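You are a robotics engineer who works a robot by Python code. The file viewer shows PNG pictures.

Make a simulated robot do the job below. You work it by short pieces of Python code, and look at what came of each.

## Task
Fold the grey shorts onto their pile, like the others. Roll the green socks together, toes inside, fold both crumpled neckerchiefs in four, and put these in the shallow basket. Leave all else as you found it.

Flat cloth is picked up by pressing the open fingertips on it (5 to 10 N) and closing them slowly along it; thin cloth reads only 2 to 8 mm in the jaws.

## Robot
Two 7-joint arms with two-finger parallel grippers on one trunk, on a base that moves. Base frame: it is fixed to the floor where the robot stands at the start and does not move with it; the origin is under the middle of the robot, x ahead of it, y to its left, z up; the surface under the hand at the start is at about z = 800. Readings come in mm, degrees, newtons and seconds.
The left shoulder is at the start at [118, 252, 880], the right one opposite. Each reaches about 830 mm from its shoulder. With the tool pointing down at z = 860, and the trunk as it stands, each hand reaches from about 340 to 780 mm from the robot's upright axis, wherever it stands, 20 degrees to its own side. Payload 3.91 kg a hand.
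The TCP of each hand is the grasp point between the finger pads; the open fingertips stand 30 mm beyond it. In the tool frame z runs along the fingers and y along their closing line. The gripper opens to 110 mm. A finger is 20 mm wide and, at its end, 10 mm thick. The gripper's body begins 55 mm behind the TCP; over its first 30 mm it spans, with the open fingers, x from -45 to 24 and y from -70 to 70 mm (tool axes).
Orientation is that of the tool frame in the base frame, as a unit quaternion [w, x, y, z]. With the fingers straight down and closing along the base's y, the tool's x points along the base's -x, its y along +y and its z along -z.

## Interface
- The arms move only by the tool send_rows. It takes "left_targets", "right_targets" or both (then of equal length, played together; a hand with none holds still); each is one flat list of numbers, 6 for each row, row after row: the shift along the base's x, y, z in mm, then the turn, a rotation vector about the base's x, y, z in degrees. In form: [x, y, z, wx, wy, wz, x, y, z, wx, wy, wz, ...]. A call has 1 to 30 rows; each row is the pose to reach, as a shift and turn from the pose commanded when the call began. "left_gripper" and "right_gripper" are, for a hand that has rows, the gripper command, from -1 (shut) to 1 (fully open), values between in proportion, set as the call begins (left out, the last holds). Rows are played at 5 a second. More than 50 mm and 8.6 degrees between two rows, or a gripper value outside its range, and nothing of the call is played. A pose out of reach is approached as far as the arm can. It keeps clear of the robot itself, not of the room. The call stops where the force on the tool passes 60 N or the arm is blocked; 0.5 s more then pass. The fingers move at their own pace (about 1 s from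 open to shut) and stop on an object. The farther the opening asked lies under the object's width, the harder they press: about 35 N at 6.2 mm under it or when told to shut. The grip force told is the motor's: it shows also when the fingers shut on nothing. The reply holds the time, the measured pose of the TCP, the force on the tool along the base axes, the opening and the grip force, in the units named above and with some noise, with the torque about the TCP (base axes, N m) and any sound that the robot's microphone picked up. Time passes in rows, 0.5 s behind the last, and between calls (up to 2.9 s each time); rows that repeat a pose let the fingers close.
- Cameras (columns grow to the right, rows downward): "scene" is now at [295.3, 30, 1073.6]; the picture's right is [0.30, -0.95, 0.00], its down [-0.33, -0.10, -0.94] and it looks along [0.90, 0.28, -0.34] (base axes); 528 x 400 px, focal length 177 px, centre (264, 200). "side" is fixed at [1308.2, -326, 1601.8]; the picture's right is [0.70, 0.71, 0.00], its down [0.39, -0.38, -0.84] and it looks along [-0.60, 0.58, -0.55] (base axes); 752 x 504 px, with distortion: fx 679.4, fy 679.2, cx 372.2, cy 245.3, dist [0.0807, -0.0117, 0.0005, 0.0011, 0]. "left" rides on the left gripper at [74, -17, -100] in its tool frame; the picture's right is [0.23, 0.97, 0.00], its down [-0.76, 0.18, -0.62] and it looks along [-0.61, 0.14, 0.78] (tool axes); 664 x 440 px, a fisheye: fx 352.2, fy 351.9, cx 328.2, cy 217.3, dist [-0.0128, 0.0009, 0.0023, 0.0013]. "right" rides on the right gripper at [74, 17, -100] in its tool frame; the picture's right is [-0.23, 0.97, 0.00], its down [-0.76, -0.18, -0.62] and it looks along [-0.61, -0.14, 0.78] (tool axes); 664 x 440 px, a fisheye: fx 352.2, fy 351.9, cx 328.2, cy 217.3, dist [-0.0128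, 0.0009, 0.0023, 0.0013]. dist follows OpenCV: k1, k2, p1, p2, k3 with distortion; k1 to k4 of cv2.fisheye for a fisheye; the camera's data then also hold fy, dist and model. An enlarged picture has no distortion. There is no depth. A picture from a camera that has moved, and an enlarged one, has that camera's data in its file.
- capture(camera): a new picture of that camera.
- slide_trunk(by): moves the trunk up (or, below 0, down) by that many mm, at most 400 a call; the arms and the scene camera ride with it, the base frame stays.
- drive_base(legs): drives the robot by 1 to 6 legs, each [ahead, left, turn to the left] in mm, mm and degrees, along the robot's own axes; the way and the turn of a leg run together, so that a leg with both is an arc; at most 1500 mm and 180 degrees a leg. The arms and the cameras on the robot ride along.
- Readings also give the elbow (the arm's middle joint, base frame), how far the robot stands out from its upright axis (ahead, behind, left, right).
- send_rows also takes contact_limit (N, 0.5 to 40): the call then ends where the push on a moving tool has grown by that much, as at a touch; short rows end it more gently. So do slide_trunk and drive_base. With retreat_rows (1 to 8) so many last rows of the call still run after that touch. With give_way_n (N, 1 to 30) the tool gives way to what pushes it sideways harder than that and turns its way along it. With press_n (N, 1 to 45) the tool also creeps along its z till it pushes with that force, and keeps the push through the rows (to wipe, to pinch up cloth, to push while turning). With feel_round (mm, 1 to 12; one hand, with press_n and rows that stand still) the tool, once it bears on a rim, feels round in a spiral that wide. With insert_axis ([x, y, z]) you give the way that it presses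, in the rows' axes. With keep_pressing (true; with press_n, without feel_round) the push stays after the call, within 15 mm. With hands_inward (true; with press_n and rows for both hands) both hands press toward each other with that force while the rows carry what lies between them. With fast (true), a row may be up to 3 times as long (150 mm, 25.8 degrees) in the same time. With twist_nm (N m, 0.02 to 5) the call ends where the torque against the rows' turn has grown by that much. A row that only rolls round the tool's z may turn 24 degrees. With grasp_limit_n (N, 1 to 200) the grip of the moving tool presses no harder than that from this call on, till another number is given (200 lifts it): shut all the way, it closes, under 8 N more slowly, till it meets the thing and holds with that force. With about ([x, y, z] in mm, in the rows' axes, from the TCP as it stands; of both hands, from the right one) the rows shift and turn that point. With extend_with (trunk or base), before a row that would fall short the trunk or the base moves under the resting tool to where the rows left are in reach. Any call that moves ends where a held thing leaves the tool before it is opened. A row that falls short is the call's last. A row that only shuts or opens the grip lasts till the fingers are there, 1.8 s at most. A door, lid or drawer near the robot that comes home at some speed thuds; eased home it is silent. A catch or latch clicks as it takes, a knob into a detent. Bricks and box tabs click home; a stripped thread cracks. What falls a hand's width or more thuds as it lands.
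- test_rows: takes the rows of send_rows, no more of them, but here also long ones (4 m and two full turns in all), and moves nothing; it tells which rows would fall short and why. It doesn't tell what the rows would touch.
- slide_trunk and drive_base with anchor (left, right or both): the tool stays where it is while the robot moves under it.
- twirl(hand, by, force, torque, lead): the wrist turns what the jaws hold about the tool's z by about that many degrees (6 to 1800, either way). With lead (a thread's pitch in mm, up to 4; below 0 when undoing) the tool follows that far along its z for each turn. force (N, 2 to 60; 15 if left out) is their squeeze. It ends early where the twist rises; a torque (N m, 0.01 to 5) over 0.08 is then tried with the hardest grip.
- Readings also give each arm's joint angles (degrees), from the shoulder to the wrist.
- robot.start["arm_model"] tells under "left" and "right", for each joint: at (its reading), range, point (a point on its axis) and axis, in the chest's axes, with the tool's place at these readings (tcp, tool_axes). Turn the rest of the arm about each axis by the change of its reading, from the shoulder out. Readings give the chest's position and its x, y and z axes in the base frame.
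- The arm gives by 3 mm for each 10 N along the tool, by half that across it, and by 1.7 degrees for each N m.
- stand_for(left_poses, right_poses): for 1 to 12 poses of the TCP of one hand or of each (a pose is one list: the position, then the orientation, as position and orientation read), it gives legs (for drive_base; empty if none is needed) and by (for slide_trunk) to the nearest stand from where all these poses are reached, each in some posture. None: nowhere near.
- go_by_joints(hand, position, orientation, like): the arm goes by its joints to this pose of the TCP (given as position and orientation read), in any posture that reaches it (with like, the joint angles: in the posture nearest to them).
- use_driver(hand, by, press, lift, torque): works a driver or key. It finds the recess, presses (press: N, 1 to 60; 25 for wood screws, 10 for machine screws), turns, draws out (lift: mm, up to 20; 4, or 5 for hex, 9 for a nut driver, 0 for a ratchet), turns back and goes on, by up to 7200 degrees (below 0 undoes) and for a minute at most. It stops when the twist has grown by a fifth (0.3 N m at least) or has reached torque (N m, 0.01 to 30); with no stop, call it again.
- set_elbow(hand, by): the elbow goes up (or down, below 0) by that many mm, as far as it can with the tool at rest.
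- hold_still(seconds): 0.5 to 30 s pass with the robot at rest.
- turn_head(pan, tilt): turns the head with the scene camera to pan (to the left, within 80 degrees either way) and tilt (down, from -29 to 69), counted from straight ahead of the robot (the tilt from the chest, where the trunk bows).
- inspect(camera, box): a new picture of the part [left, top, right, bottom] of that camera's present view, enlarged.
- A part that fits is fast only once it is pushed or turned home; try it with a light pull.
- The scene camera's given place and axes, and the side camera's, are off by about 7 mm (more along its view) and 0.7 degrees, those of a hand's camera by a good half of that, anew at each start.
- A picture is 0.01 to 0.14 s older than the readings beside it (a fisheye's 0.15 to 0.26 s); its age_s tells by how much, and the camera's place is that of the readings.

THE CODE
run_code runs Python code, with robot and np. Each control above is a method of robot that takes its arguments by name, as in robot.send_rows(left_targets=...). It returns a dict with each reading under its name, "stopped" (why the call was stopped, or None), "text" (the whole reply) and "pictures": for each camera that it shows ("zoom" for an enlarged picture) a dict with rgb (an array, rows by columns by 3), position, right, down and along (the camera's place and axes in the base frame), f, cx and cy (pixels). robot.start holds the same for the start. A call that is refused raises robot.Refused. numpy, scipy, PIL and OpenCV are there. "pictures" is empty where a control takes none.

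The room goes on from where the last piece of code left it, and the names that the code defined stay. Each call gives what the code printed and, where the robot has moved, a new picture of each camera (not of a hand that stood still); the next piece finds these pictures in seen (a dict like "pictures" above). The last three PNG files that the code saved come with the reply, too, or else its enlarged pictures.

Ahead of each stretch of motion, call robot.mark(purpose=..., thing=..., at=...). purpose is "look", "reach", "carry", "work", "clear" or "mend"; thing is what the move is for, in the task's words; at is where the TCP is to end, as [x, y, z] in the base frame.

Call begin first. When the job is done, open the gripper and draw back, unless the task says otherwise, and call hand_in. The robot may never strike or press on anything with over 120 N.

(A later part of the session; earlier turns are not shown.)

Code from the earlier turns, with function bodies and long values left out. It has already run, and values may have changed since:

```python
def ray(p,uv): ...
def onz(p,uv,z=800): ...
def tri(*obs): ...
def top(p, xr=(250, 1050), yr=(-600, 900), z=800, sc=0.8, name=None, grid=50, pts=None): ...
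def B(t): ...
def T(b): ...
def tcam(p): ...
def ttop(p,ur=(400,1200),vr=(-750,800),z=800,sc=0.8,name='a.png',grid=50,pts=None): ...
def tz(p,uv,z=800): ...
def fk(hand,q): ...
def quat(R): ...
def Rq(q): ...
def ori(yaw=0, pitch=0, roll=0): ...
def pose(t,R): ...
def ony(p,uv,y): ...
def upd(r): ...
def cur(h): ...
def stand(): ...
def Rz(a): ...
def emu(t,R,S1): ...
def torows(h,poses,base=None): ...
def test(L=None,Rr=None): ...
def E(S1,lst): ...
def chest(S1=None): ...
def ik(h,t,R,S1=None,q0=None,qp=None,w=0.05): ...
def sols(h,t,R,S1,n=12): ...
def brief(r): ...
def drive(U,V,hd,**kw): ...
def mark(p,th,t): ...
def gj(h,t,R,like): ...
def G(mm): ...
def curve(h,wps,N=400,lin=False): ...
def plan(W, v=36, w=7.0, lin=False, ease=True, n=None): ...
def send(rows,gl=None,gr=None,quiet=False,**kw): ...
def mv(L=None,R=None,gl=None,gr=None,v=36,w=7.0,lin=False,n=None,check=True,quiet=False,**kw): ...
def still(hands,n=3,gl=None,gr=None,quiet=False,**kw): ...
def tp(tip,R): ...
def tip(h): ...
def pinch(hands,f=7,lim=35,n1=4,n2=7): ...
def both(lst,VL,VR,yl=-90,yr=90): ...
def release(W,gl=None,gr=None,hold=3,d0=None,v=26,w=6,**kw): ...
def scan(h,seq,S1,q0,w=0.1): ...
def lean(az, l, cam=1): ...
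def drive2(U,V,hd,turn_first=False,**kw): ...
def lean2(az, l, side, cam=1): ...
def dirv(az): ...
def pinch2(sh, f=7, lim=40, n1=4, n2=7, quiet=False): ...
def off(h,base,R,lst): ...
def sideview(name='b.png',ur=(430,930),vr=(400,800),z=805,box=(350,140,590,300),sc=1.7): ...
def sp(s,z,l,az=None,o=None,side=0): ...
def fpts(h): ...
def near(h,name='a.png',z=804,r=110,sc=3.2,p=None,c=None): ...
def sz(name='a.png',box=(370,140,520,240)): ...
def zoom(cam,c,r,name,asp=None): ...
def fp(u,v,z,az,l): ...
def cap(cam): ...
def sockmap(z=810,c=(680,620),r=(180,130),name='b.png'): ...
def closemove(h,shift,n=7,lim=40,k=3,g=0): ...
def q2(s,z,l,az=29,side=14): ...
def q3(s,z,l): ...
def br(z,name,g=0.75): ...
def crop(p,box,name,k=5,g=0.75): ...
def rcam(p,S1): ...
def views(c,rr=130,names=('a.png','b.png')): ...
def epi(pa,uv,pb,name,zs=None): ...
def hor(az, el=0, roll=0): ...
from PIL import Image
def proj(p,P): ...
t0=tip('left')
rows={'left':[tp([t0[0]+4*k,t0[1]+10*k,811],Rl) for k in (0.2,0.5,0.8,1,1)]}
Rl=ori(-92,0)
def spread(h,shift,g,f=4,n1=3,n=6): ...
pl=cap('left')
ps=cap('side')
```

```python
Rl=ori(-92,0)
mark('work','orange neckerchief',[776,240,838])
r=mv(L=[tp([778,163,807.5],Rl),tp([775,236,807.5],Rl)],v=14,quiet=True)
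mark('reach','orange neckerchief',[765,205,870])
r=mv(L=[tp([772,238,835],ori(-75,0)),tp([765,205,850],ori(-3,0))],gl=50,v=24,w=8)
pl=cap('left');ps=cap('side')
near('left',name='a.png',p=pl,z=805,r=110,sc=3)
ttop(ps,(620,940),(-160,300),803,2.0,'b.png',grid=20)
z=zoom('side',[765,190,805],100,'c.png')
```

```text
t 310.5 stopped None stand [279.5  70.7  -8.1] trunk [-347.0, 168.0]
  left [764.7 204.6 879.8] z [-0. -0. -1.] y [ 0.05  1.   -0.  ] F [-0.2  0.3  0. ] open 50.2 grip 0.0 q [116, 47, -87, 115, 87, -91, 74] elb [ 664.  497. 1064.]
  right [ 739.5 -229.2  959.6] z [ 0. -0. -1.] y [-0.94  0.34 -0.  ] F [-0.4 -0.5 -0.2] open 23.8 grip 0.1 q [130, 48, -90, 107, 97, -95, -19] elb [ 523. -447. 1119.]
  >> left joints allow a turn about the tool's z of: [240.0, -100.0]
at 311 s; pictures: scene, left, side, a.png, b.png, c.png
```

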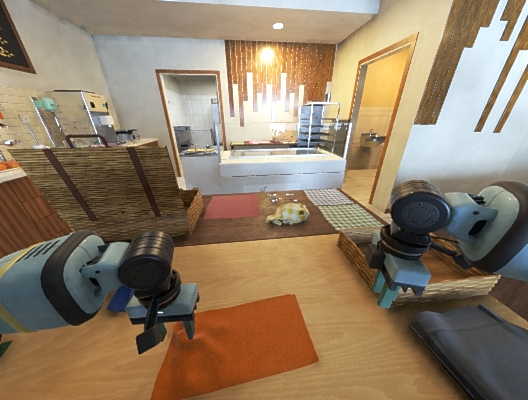

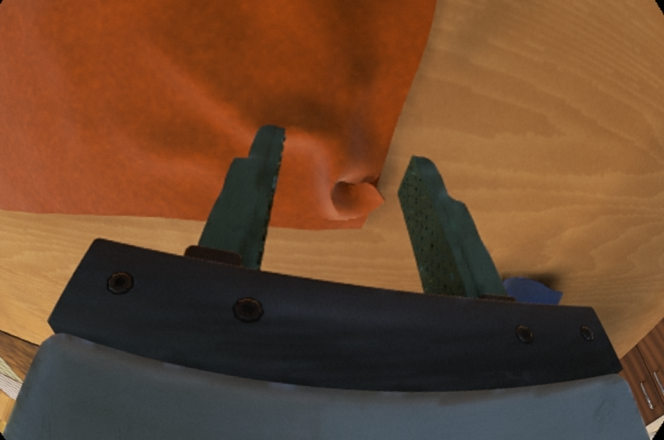

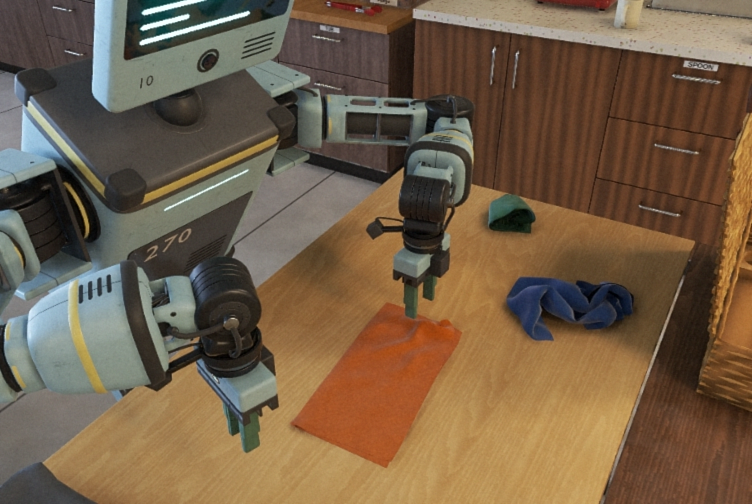

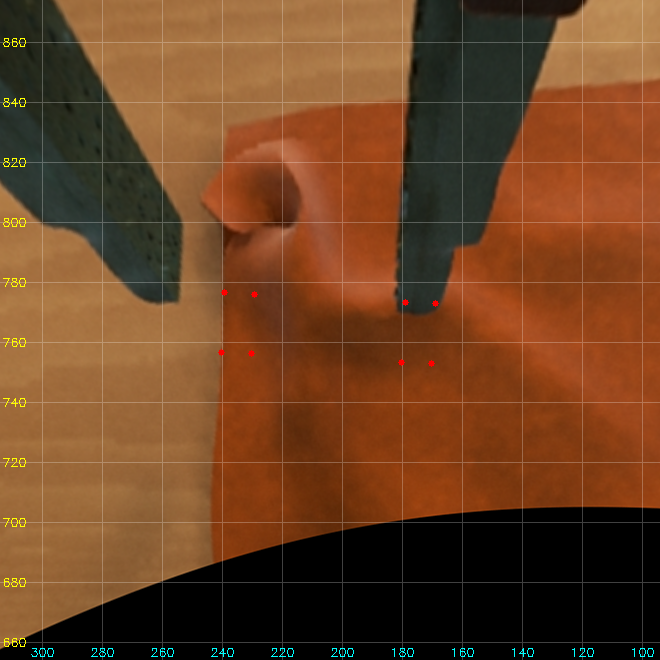

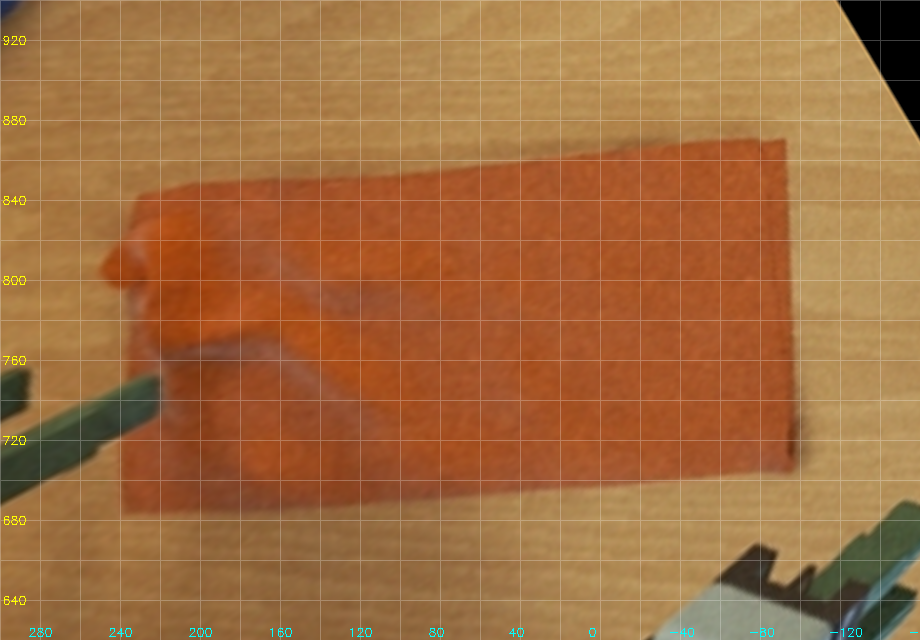

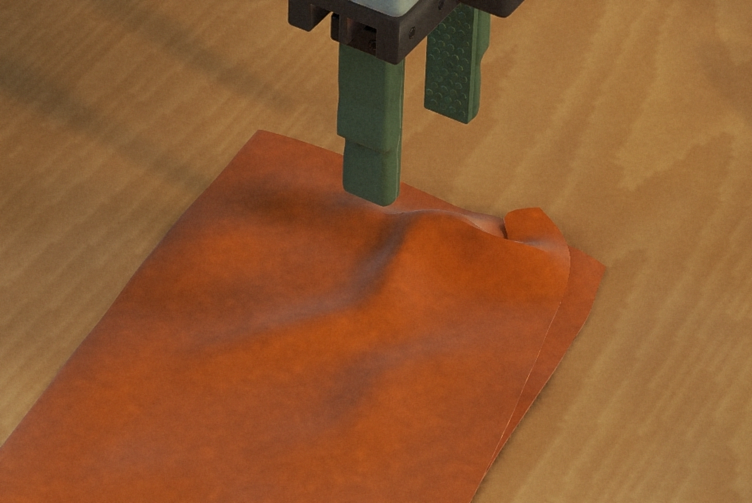

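```python
Rl=ori(-88,0)
mark('mend','orange neckerchief',[790,222,834])
r=mv(L=[tp([775,220,836],ori(-80,0)),tp([775,221,808],Rl)],gl=55,v=24,w=8,quiet=True)
z=zoom('left',[800,221,808],50,None); br(z,'a.png',0.6)
r=spread('left',[15,1,0],85,f=3,n1=3,n=4)
pl=cap('left');ps=cap('side')
z=zoom('left',[800,221,808],70,None); br(z,'b.png',0.6)
z=zoom('side',tip('left')+[0,0,0],100,'c.png')
```

```text
pressed [774.7 221.4 804.8] [-0.1, 0.1, 0.2]
t 315.4 stopped None stand [279.5  70.7  -8.1] trunk [-347.0, 168.0]
  left [790.1 222.1 834.7] z [-0. -0. -1.] y [ 1.    0.04 -0.  ] F [-0.5  0.  -0.2] open 85.1 grip 0.3 q [113, 47, -90, 110, 83, -86, -17] elb [ 660.  501. 1048.]
  right [ 739.5 -229.2  959.7] z [ 0. -0. -1.] y [-0.94  0.34 -0.  ] F [-0.5 -0.2 -0.2] open 23.8 grip 0.0 q [130, 48, -90, 107, 97, -95, -19] elb [ 523. -447. 1120.]
  >> left joints allow a turn about the tool's z of: [150.0, -190.0]
at 315 s; pictures: scene, left, side, a.png, b.png, c.png
```

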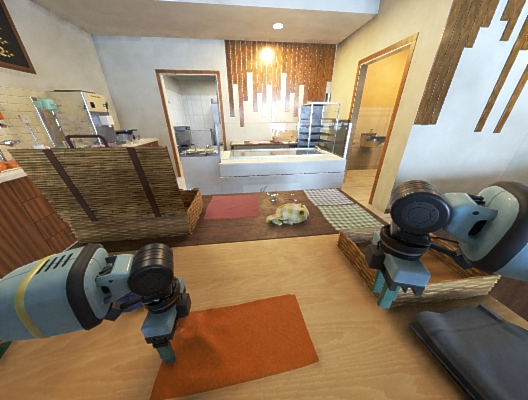

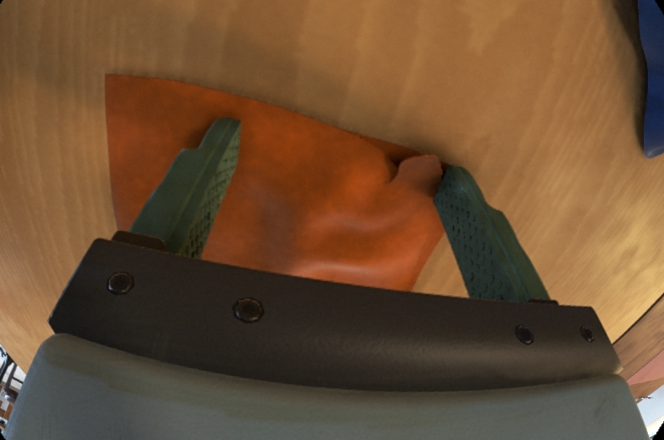

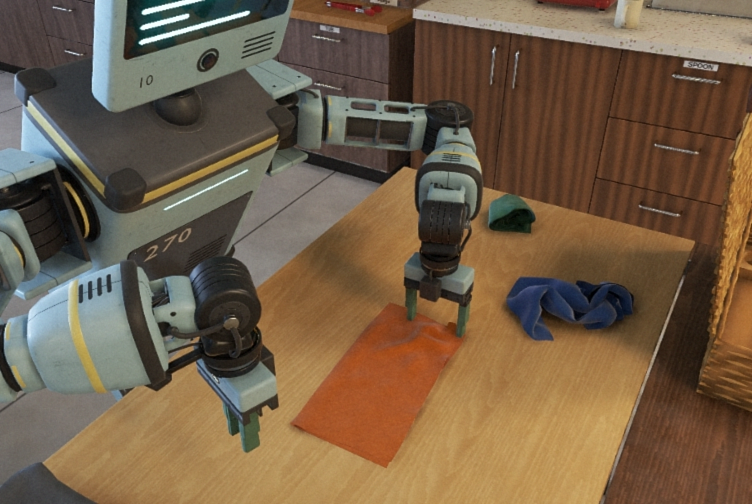

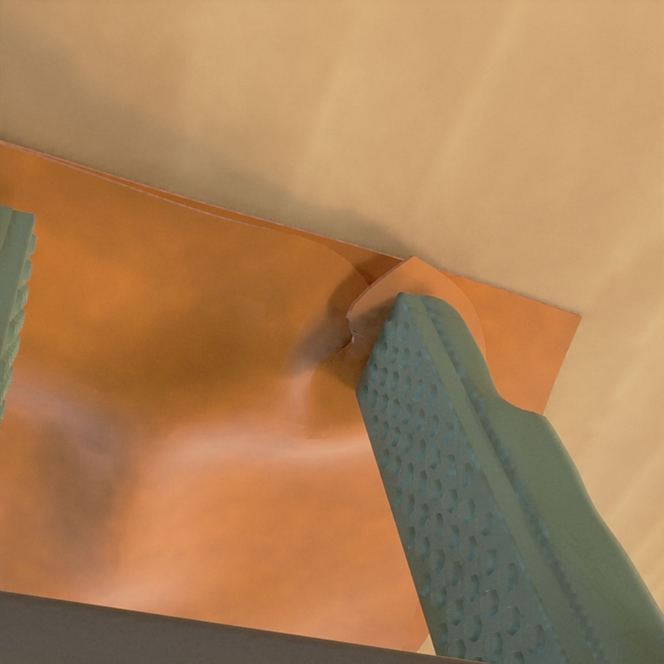

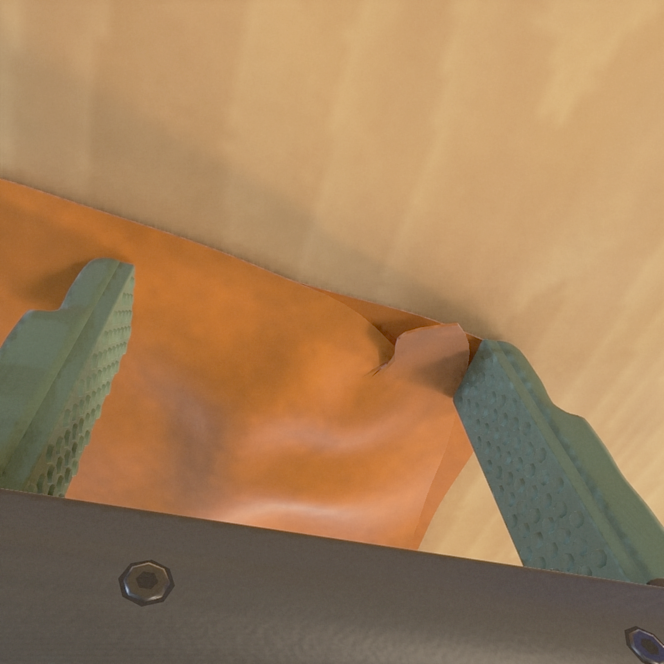

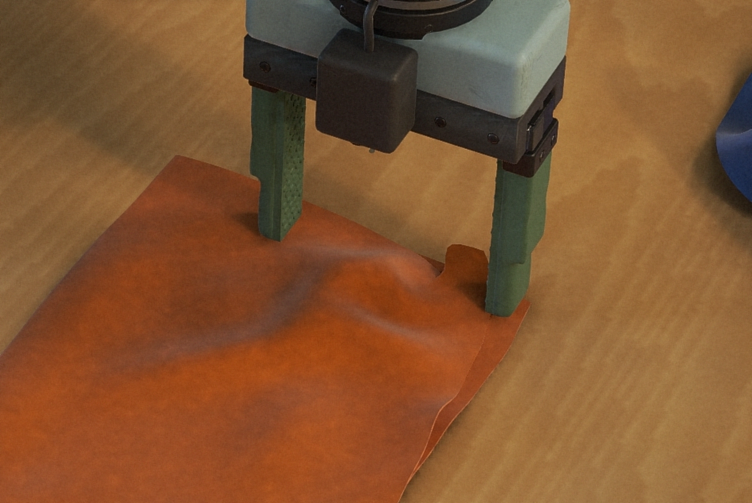

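```python
mark('reach','orange neckerchief',[768,68,850])
Rr=ori(2.5,0)
r=mv(L=[tp([790,226,850],ori(-88,0)),tp([740,330,940],ori(-80,0)),tp([720,380,960],ori(-75,0))],
     R=[tp([750,-130,915],ori(50,0)),tp([766,40,870],ori(12,0)),tp([768,68,826],Rr)],gr=60,v=36,w=8)
pr=cap('right');ps=cap('side')
near('right',name='a.png',p=pr,z=805,r=190,sc=2)
ttop(ps,(620,940),(-160,300),803,2.0,'b.png',grid=20)
ZK=zoom('scene',[920,-480,840],170,None); Image.fromarray(ZK['rgb']).resize((1056,800),Image.BICUBIC).save('c.png')
```

```text
t 318.3 stopped None stand [279.5  70.6  -8.1] trunk [-347.0, 168.0]
  left [719.8 380.4 990.1] z [ 0.  0. -1.] y [0.97 0.26 0.  ] F [-0.3 -0.1 -0.3] open 85.1 grip 0.0 q [126, 77, -76, 124, 101, -104, -18] elb [ 534.  613. 1098.]
  right [768.   67.5 855.4] z [ 0.01  0.   -1.  ] y [-0.04  1.    0.  ] F [-0.6 -0.3 -0.4] open 59.7 grip 0.0 q [122, 2, -97, 84, 91, -83, 71] elb [ 650. -217. 1082.]
  >> left joints allow a turn about the tool's z of: [150.0, -190.0]
  >> right joints allow a turn about the tool's z of: [100.0, -240.0]
at 318 s; pictures: scene, right, left, side, a.png, b.png, c.png
```

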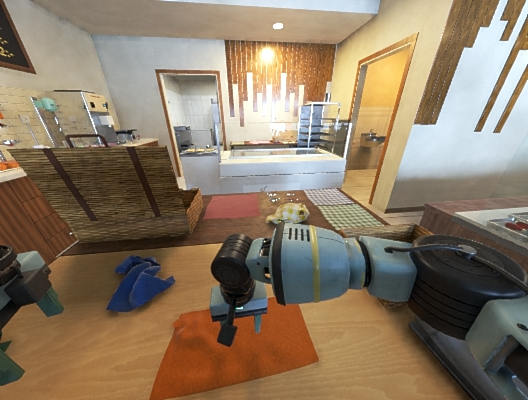

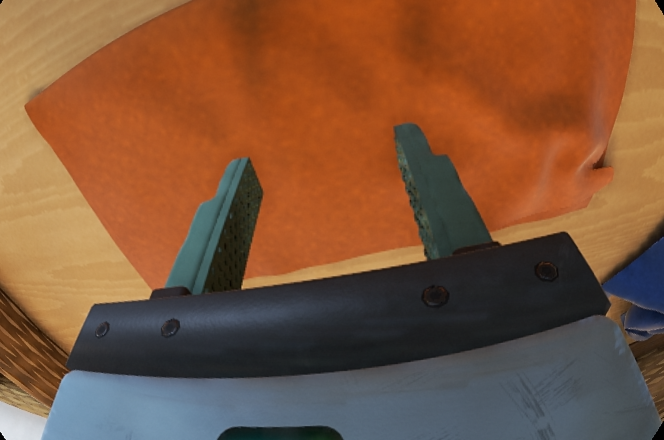

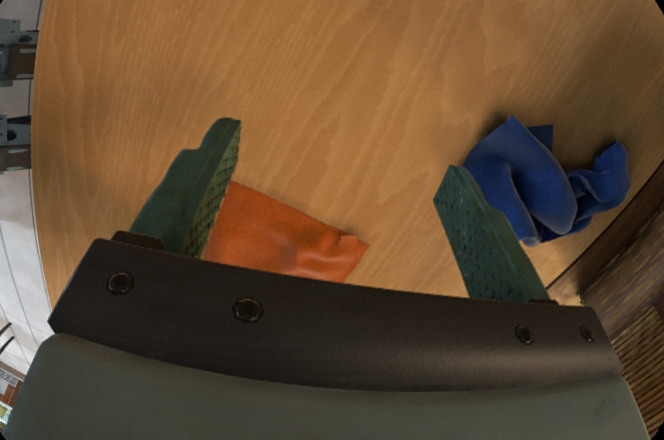

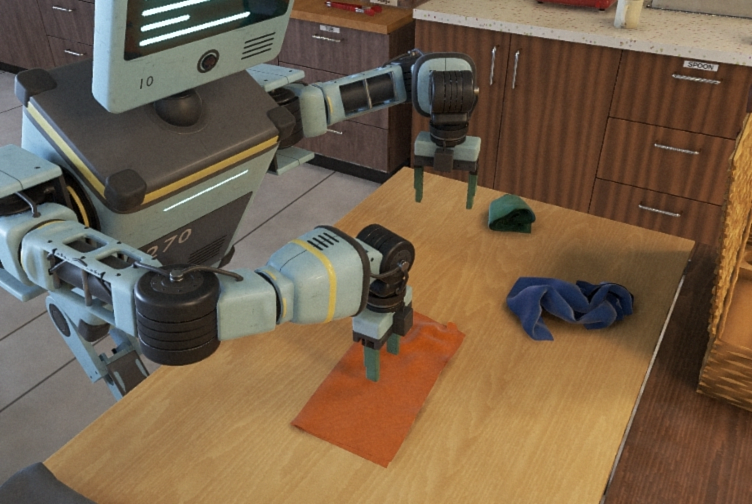

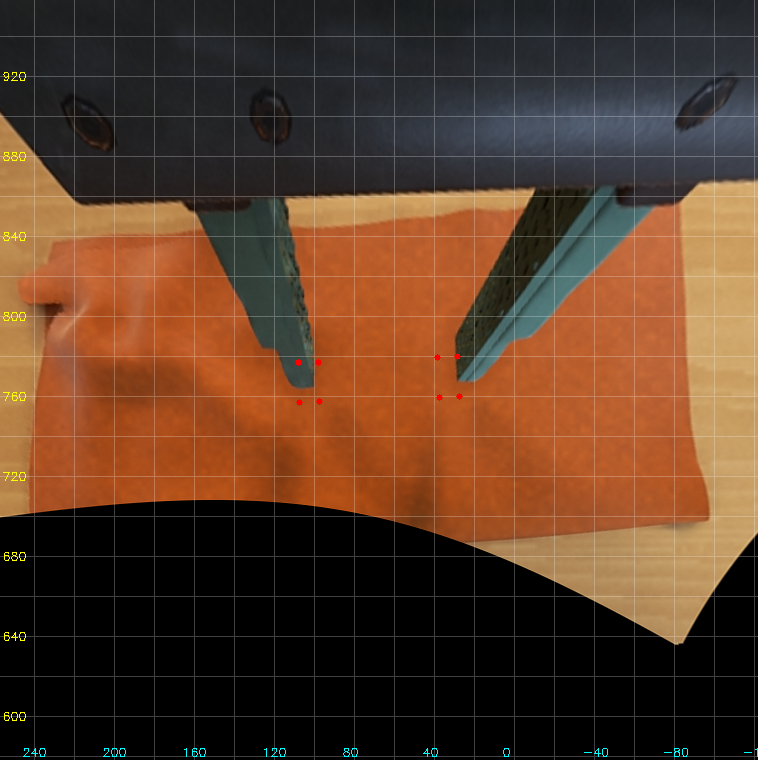

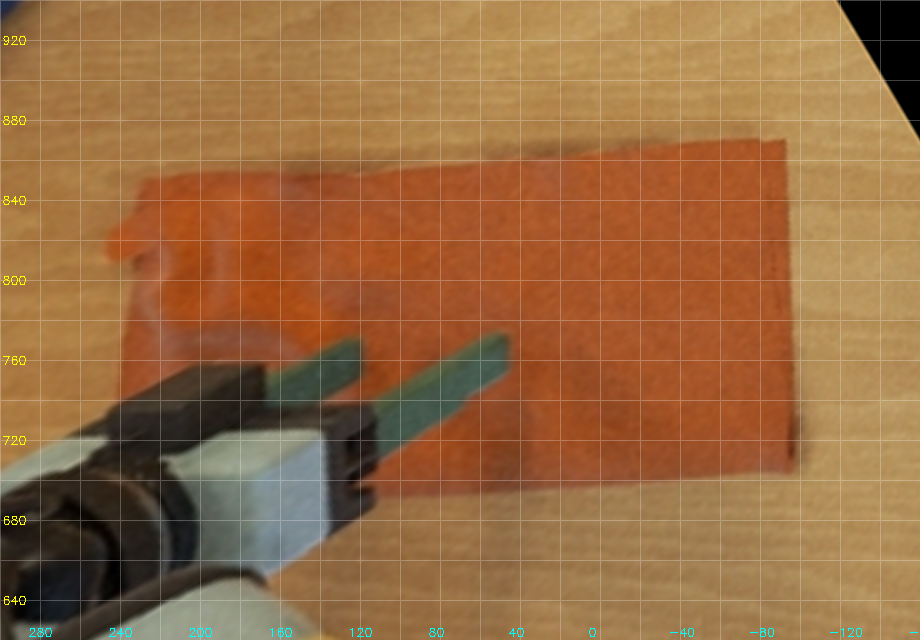

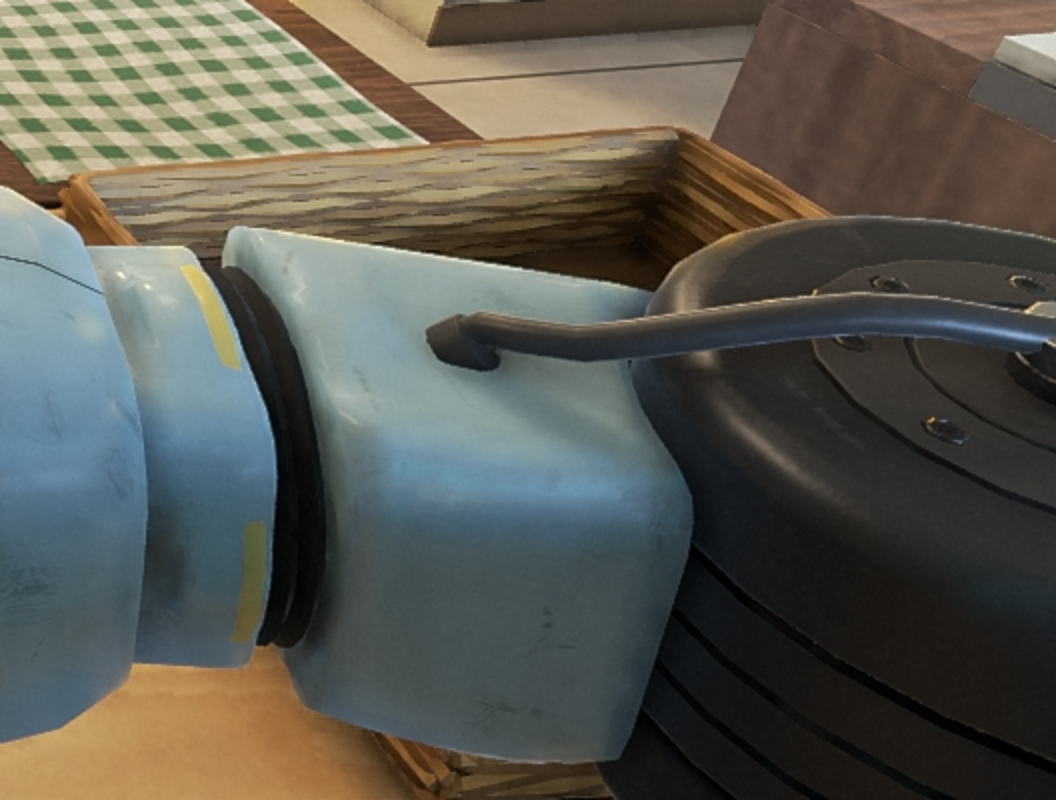

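```python
mark('work','orange neckerchief',[768,72,833])
r=mv(R=[tp([768,72,806],Rr)],v=12,quiet=True)
r=pinch2({'right':[0,0,0]},f=8,n1=4,n2=8)
pr=cap('right');ps=cap('side')
near('right',name='a.png',p=pr,z=805,r=190,sc=2)
ttop(ps,(620,940),(-160,300),803,2.0,'b.png',grid=20)
z=zoom('side',[820,70,810],70,'c.png')
```

```text
pressed [('right', [768.1, 72.2, 802.6], 8.4)]
t 323.4 stopped None stand [279.5  70.7  -8.1] trunk [-347.0, 168.0]
  left [719.5 380.4 989.9] z [ 0.  0. -1.] y [0.97 0.26 0.  ] F [-0.2 -0.  -0.4] open 85.1 grip 0.1 q [126, 77, -76, 124, 101, -104, -18] elb [ 534.  613. 1098.]
  right [768.2  71.9 832.6] z [ 0.  0. -1.] y [-0.05  1.    0.  ] F [-0.8  0.   8.1] open 12.2 grip 33.3 q [119, 1, -98, 82, 89, -82, 70] elb [ 650. -210. 1067.]
  >> right joints allow a turn about the tool's z of: [100.0, -240.0]
at 323 s; pictures: scene, right, side, a.png, b.png, c.png
```

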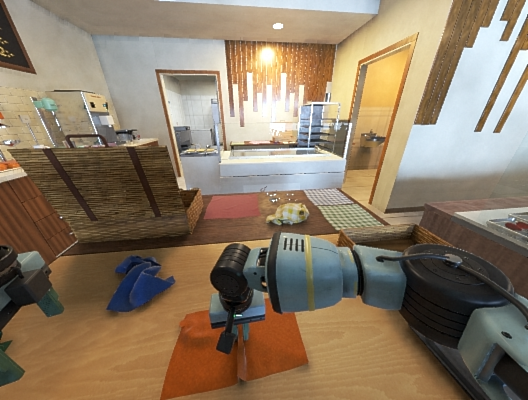

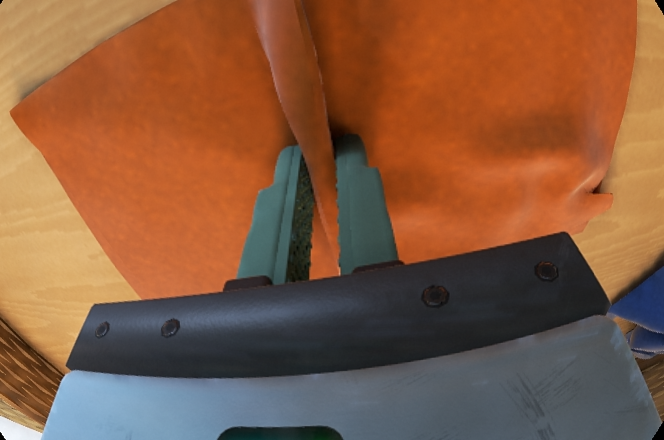

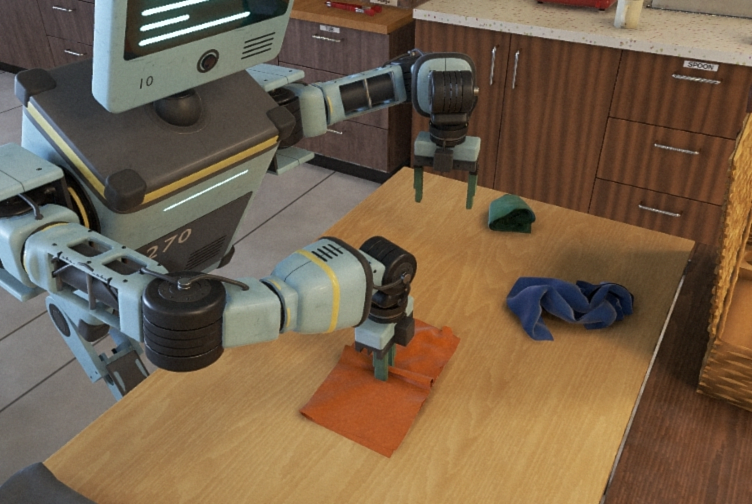

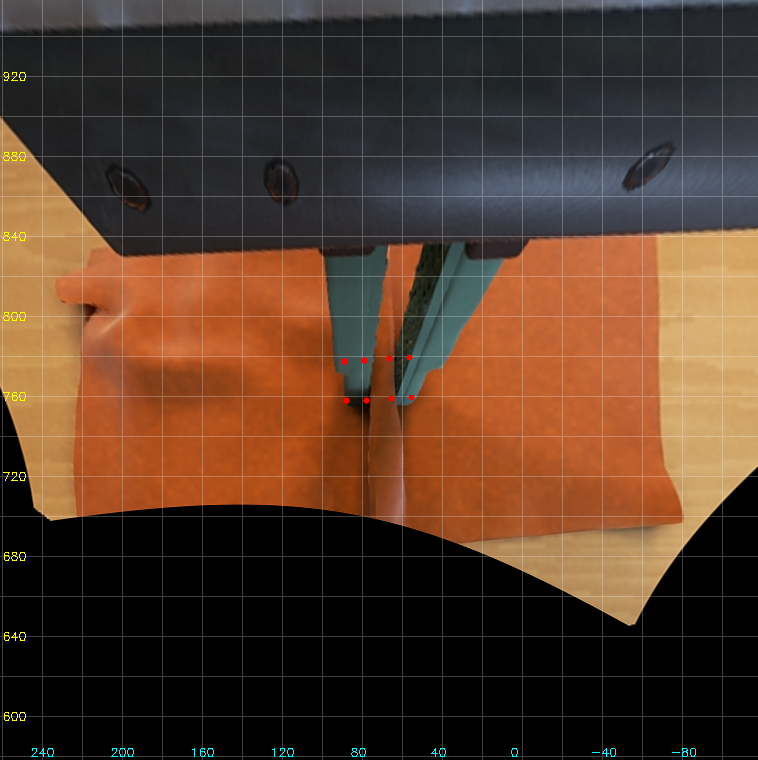

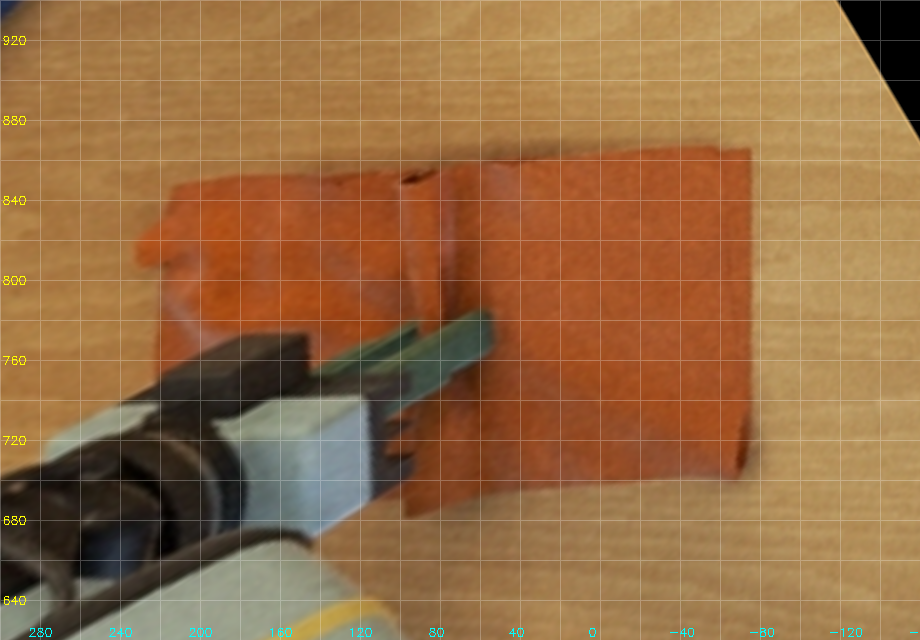

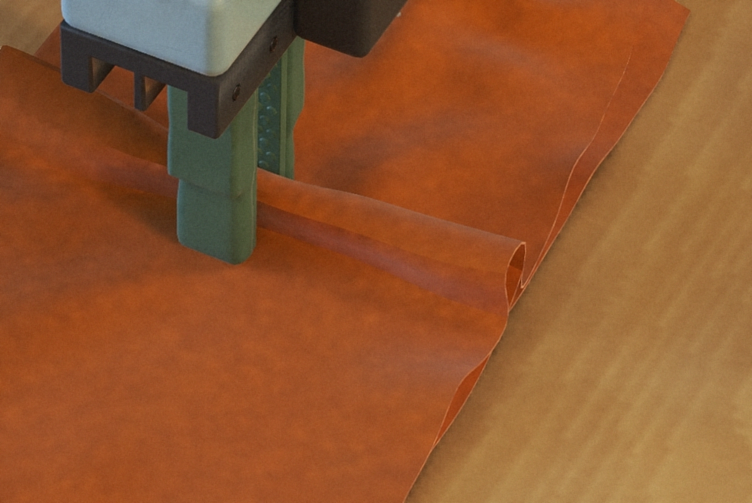

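```python
mark('carry','orange neckerchief',[760,40,1040])
r=mv(R=[tp([768,72,880],Rr),tp([765,60,1000],ori(2.5,0))],gr=0,v=26,grasp_limit_n=200)
z=zoom('side',[765,60,910],130,'a.png')
z=zoom('scene',[765,60,910],130,'b.png')
z=zoom('left',[765,60,910],140,'c.png')
```

```text
t 325.9 stopped None stand [279.5  70.7  -8.1] trunk [-347.0, 168.0]
  left [719.8 380.2 989.8] z [ 0.  0. -1.] y [0.97 0.26 0.  ] F [-0.5  0.2 -0.4] open 85.1 grip 0.0 q [126, 77, -77, 124, 101, -104, -18] elb [ 534.  613. 1099.]
  right [ 765.1   59.7 1026.2] z [-0.01 -0.   -1.  ] y [-0.04  1.   -0.  ] F [-0.3 -0.4 -0.6] open 12.2 grip 33.3 q [135, 3, -85, 80, 104, -98, 68] elb [ 639. -217. 1168.]
  >> right joints allow a turn about the tool's z of: [120.0, -240.0]
at 326 s; pictures: scene, right, side, a.png, b.png, c.png
```

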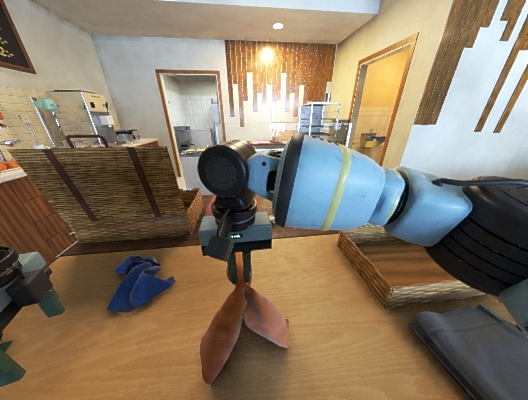

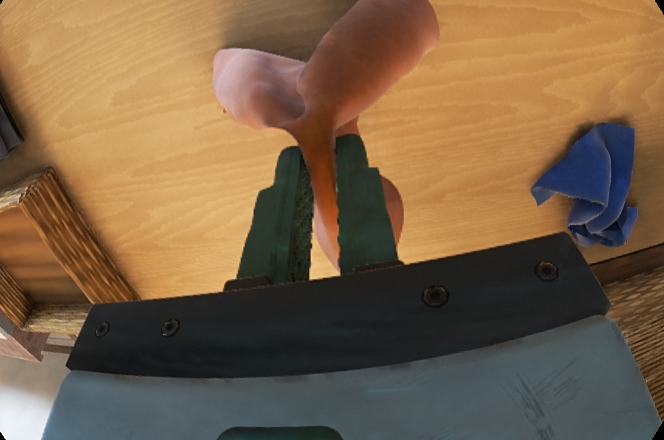

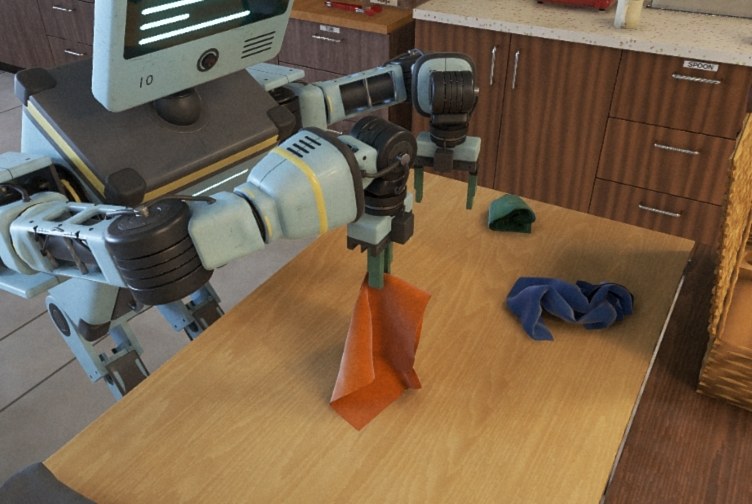

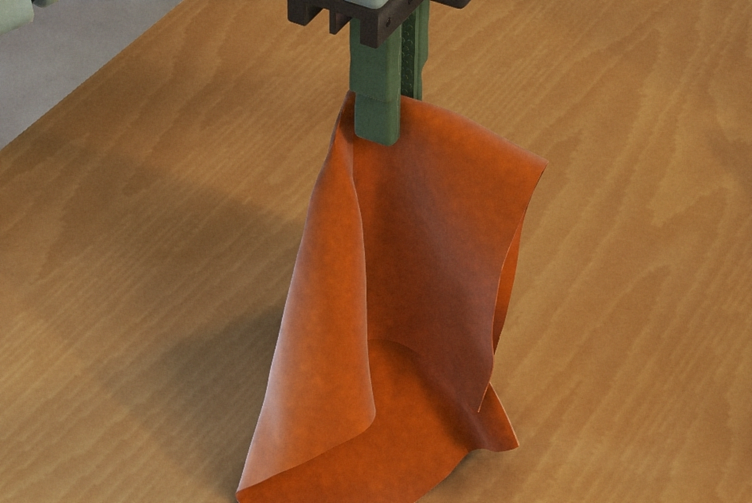

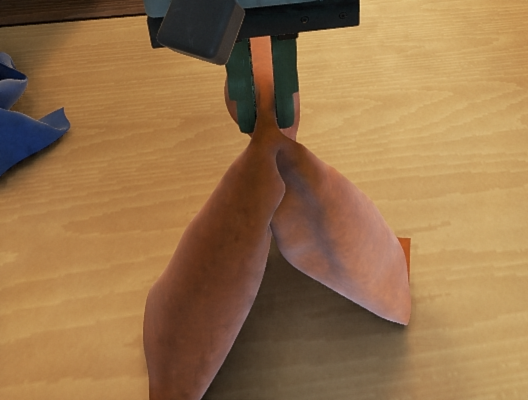

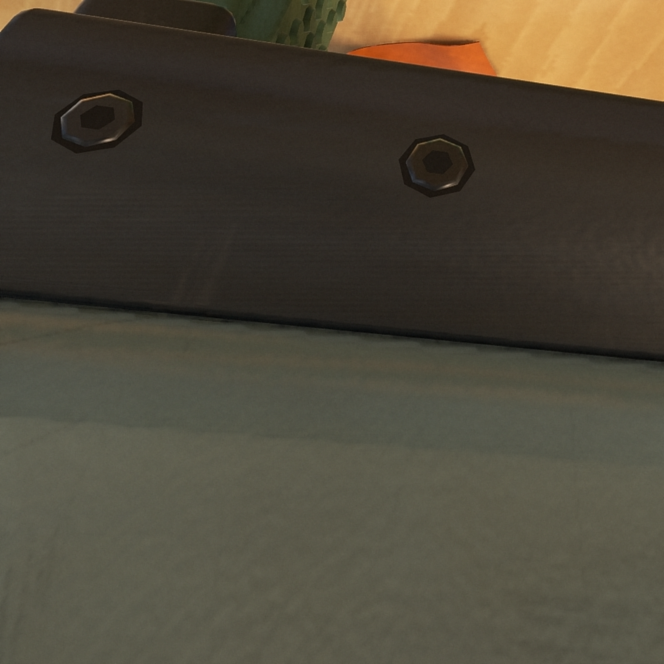

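```python
Zs=zoom('side',[765,50,890],170,'a.png')
Zc=zoom('scene',[765,60,880],170,None); Image.fromarray(Zc['rgb']).resize((1056,800),Image.BICUBIC).save('b.png')
Zr=zoom('right',[740,60,900],130,None); br(Zr,'c.png',0.8)
```

```text
at 327 s; pictures: a.png, b.png, c.png
```

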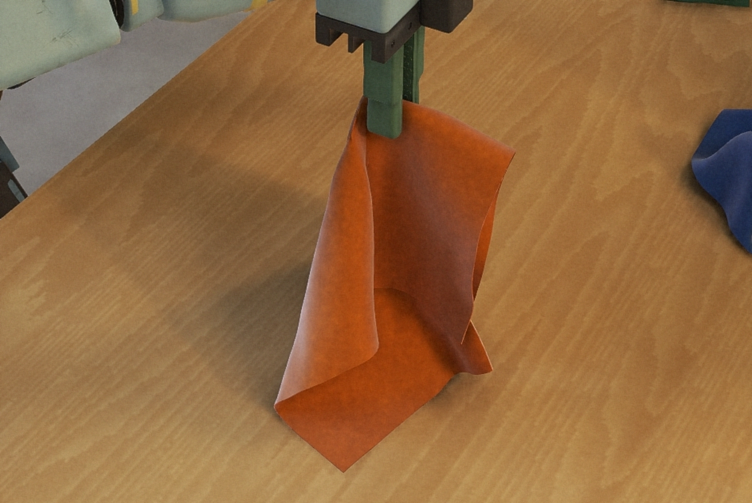

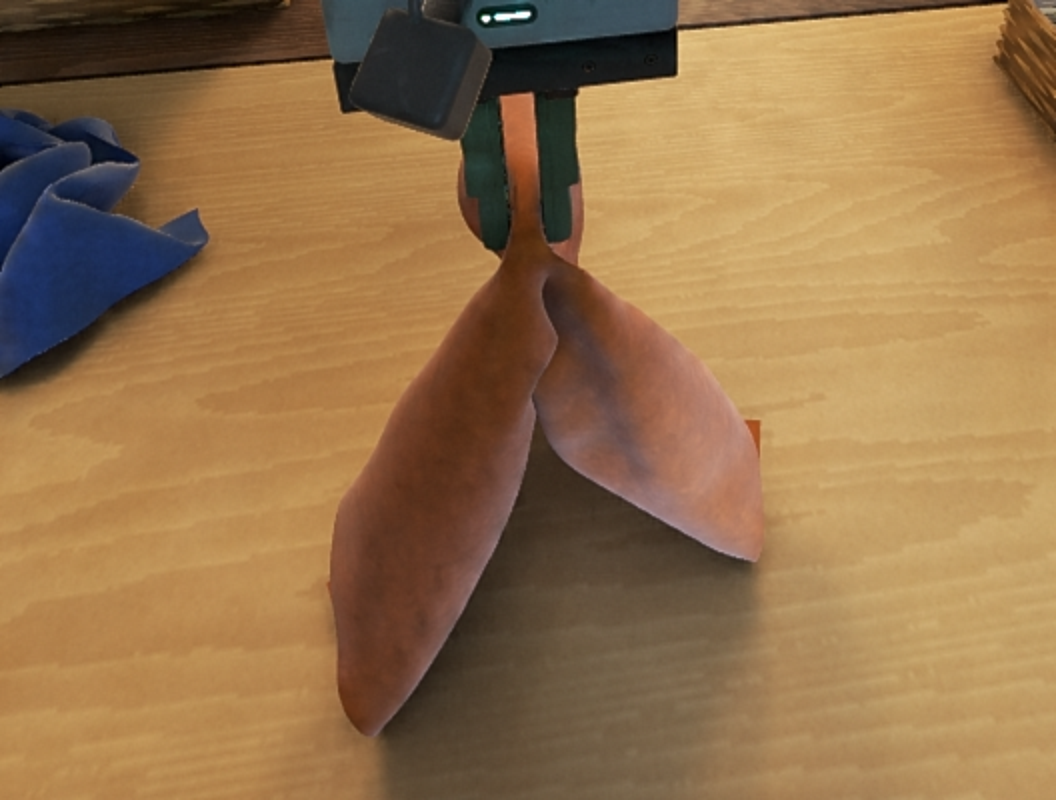

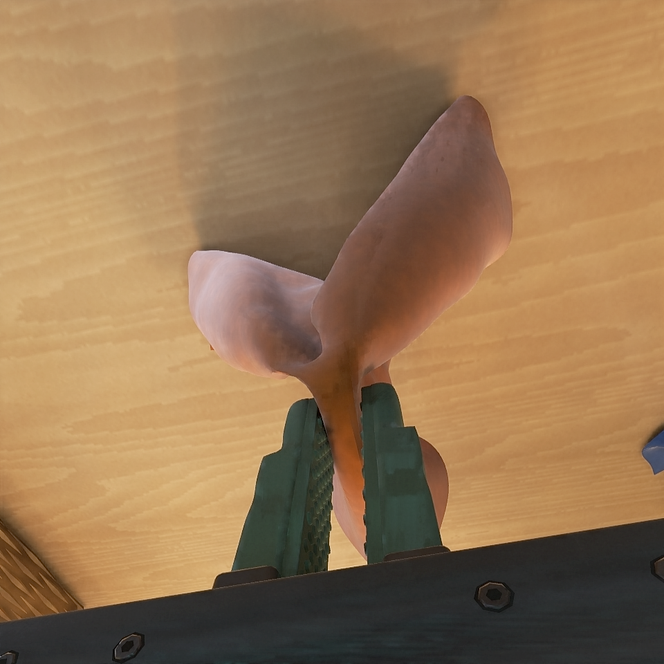

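```python
Lw=[tp([740,340,965],ori(-80,0,-25)),tp([790,150,968],hor(-90))]
Rw=[tp([785,20,1075],ori(25,0)),tp([795,-60,1115],ori(90,0))]
mark('mend','orange neckerchief',[790,180,968])
r=mv(L=Lw,R=Rw,gl=70,v=26,w=6)
robot.hold_still(seconds=0.5) if False else None
Zs=zoom('side',[795,-20,970],170,'a.png')
Zc=zoom('scene',[795,-20,970],150,None); Image.fromarray(Zc['rgb']).resize((1056,800),Image.BICUBIC).save('b.png')
Zl=zoom('left',[795,20,1000],130,None); br(Zl,'c.png',0.8)
```

```text
t 330.5 stopped None stand [279.5  70.7  -8.1] trunk [-347.0, 168.0]
  left [790.3 179.1 968.1] z [-0. -1. -0.] y [ 1. -0. -0.] F [ 1.3 -0.1  0.4] open 70.3 grip 0.0 q [81, 64, -60, 108, 164, -42, -92] elb [564. 579. 985.]
  right [ 794.5  -59.5 1145. ] z [-0.  0. -1.] y [-1. -0.  0.] F [-0.7 -0.  -0.4] open 2.0 grip 34.7 q [148, 14, -87, 72, 113, -107, -36] elb [ 601. -278. 1235.]
  >> left joints allow a turn about the tool's z of: [120.0, -260.0]
  >> right joints allow a turn about the tool's z of: [220.0, -130.0]
at 331 s; pictures: scene, right, left, side, a.png, b.png, c.png
```

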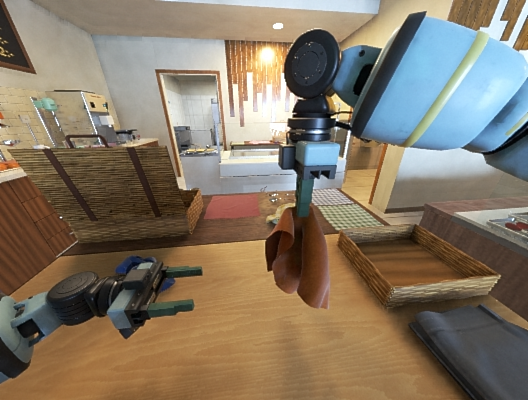

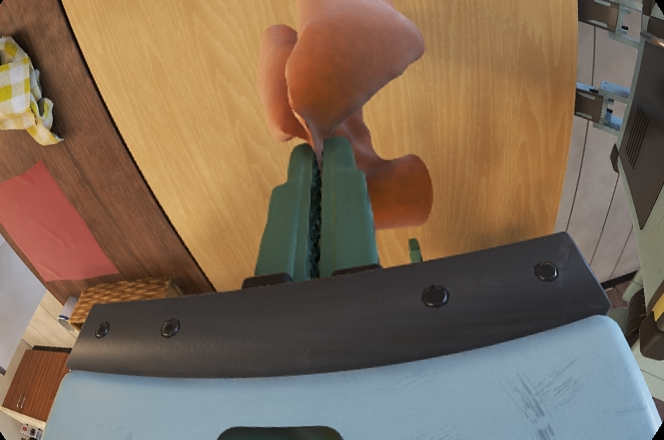

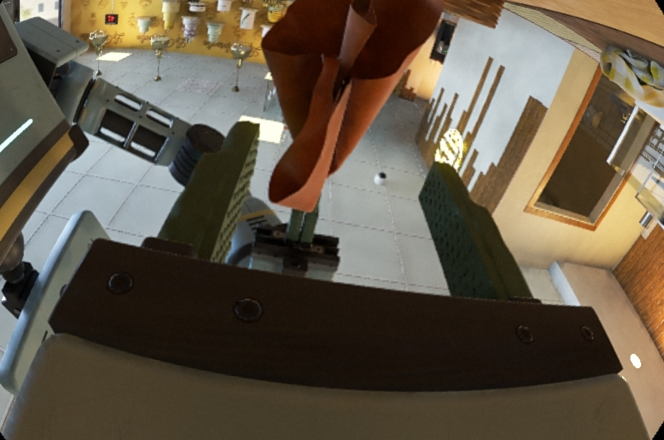

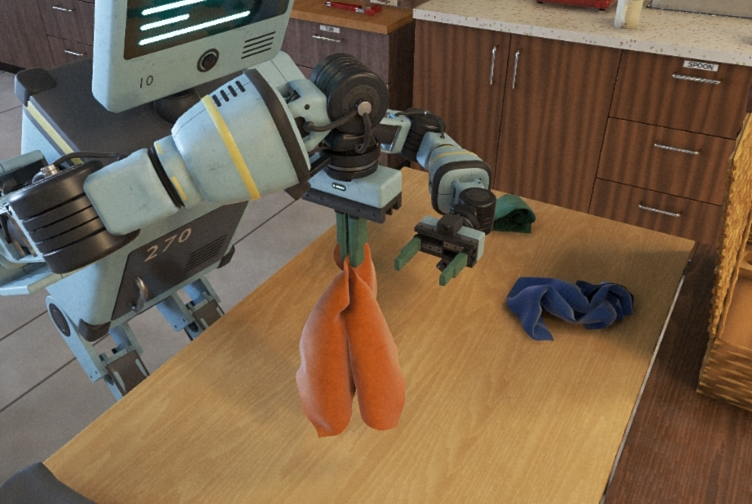

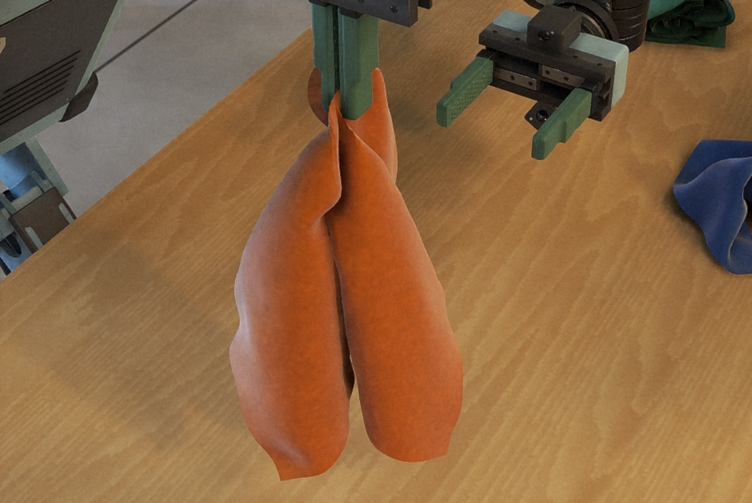

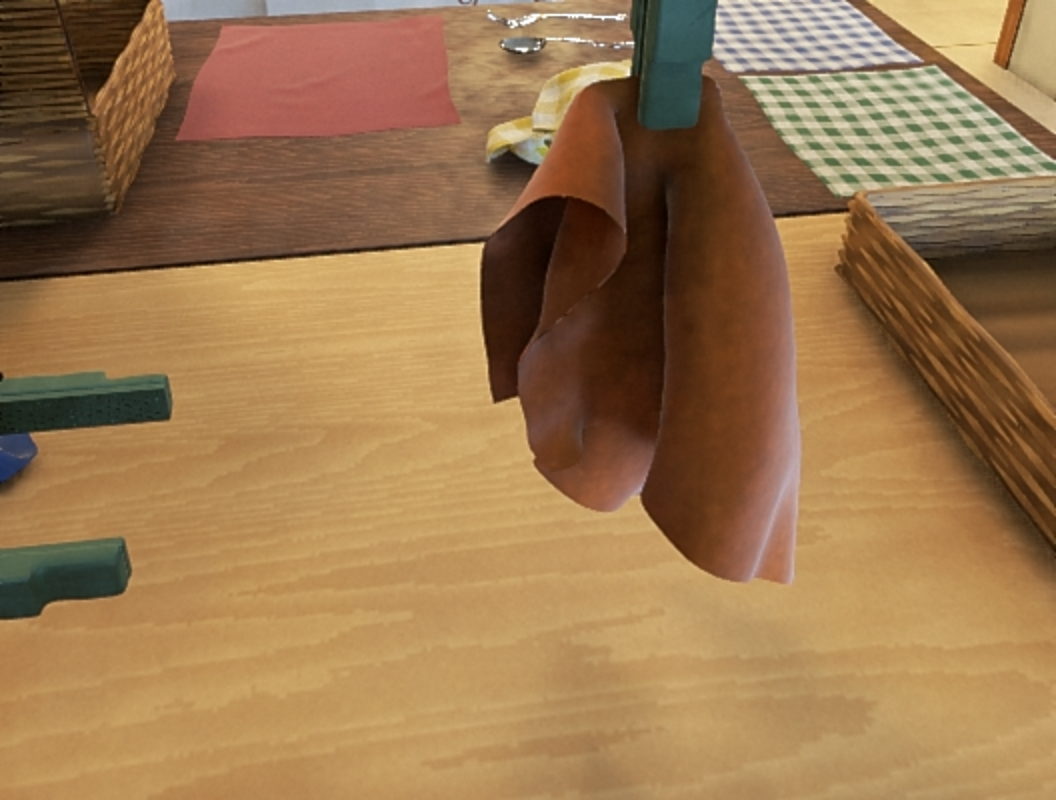

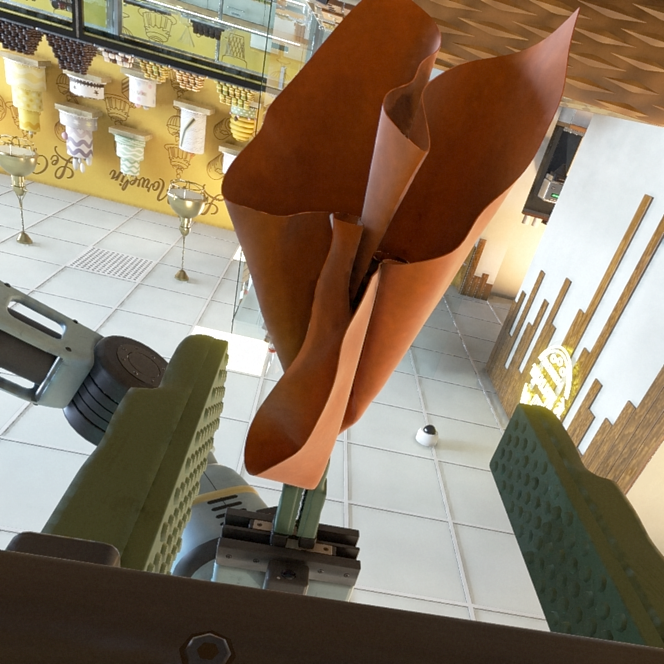

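```python
print(tri((tcam(Zc),(495/2,401/2)),(tcam(Zl),(380,262))))
print(tri((tcam(Zc),(535/2,462/2)),(tcam(Zl),(333,213))))
print(tri((tcam(Zc),(535/2,462/2)),(tcam(Zl),(360,220))))
print('tip R',tri((tcam(Zc),(668/2,128/2)),(tcam(Zs),(345,118))))
print('loop',tri((tcam(Zc),(483/2,243/2)),(tcam(Zl),(318,486))),tri((tcam(Zc),(590/2,200/2)),(tcam(Zl),(248,470))))
print('left tips by scene',tz(Zc,(168/2,398/2),968),tz(Zc,(128/2,565/2),968))
Zl2=zoom('left',[790,-10,970],55,None); br(Zl2,'a.png',0.6)
Zc2=zoom('scene',[790,-10,980],55,None); br(Zc2,'b.png',0.6);Image.open('b.png').resize((1056,800),Image.BICUBIC).save('b.png')
```

```text
(array([806.7,  -4.5, 965.4]), [3.5, 3.5])
(array([780.9, -19.2, 953.2]), [2.8, 2.8])
(array([790.2, -19.3, 950. ]), [8.0, 8.0])
tip R (array([ 799.5,  -69.1, 1109.3]), [4.2, 4.2])
loop (array([ 795.4,   12. , 1078. ]), [16.6, 16.6]) (array([ 757.9,  -25.6, 1112.9]), [8.1, 8.1])
left tips by scene [[820.8 143.1 968. ]] [[740.5 143.1 968. ]]
at 332 s; pictures: a.png, b.png
```

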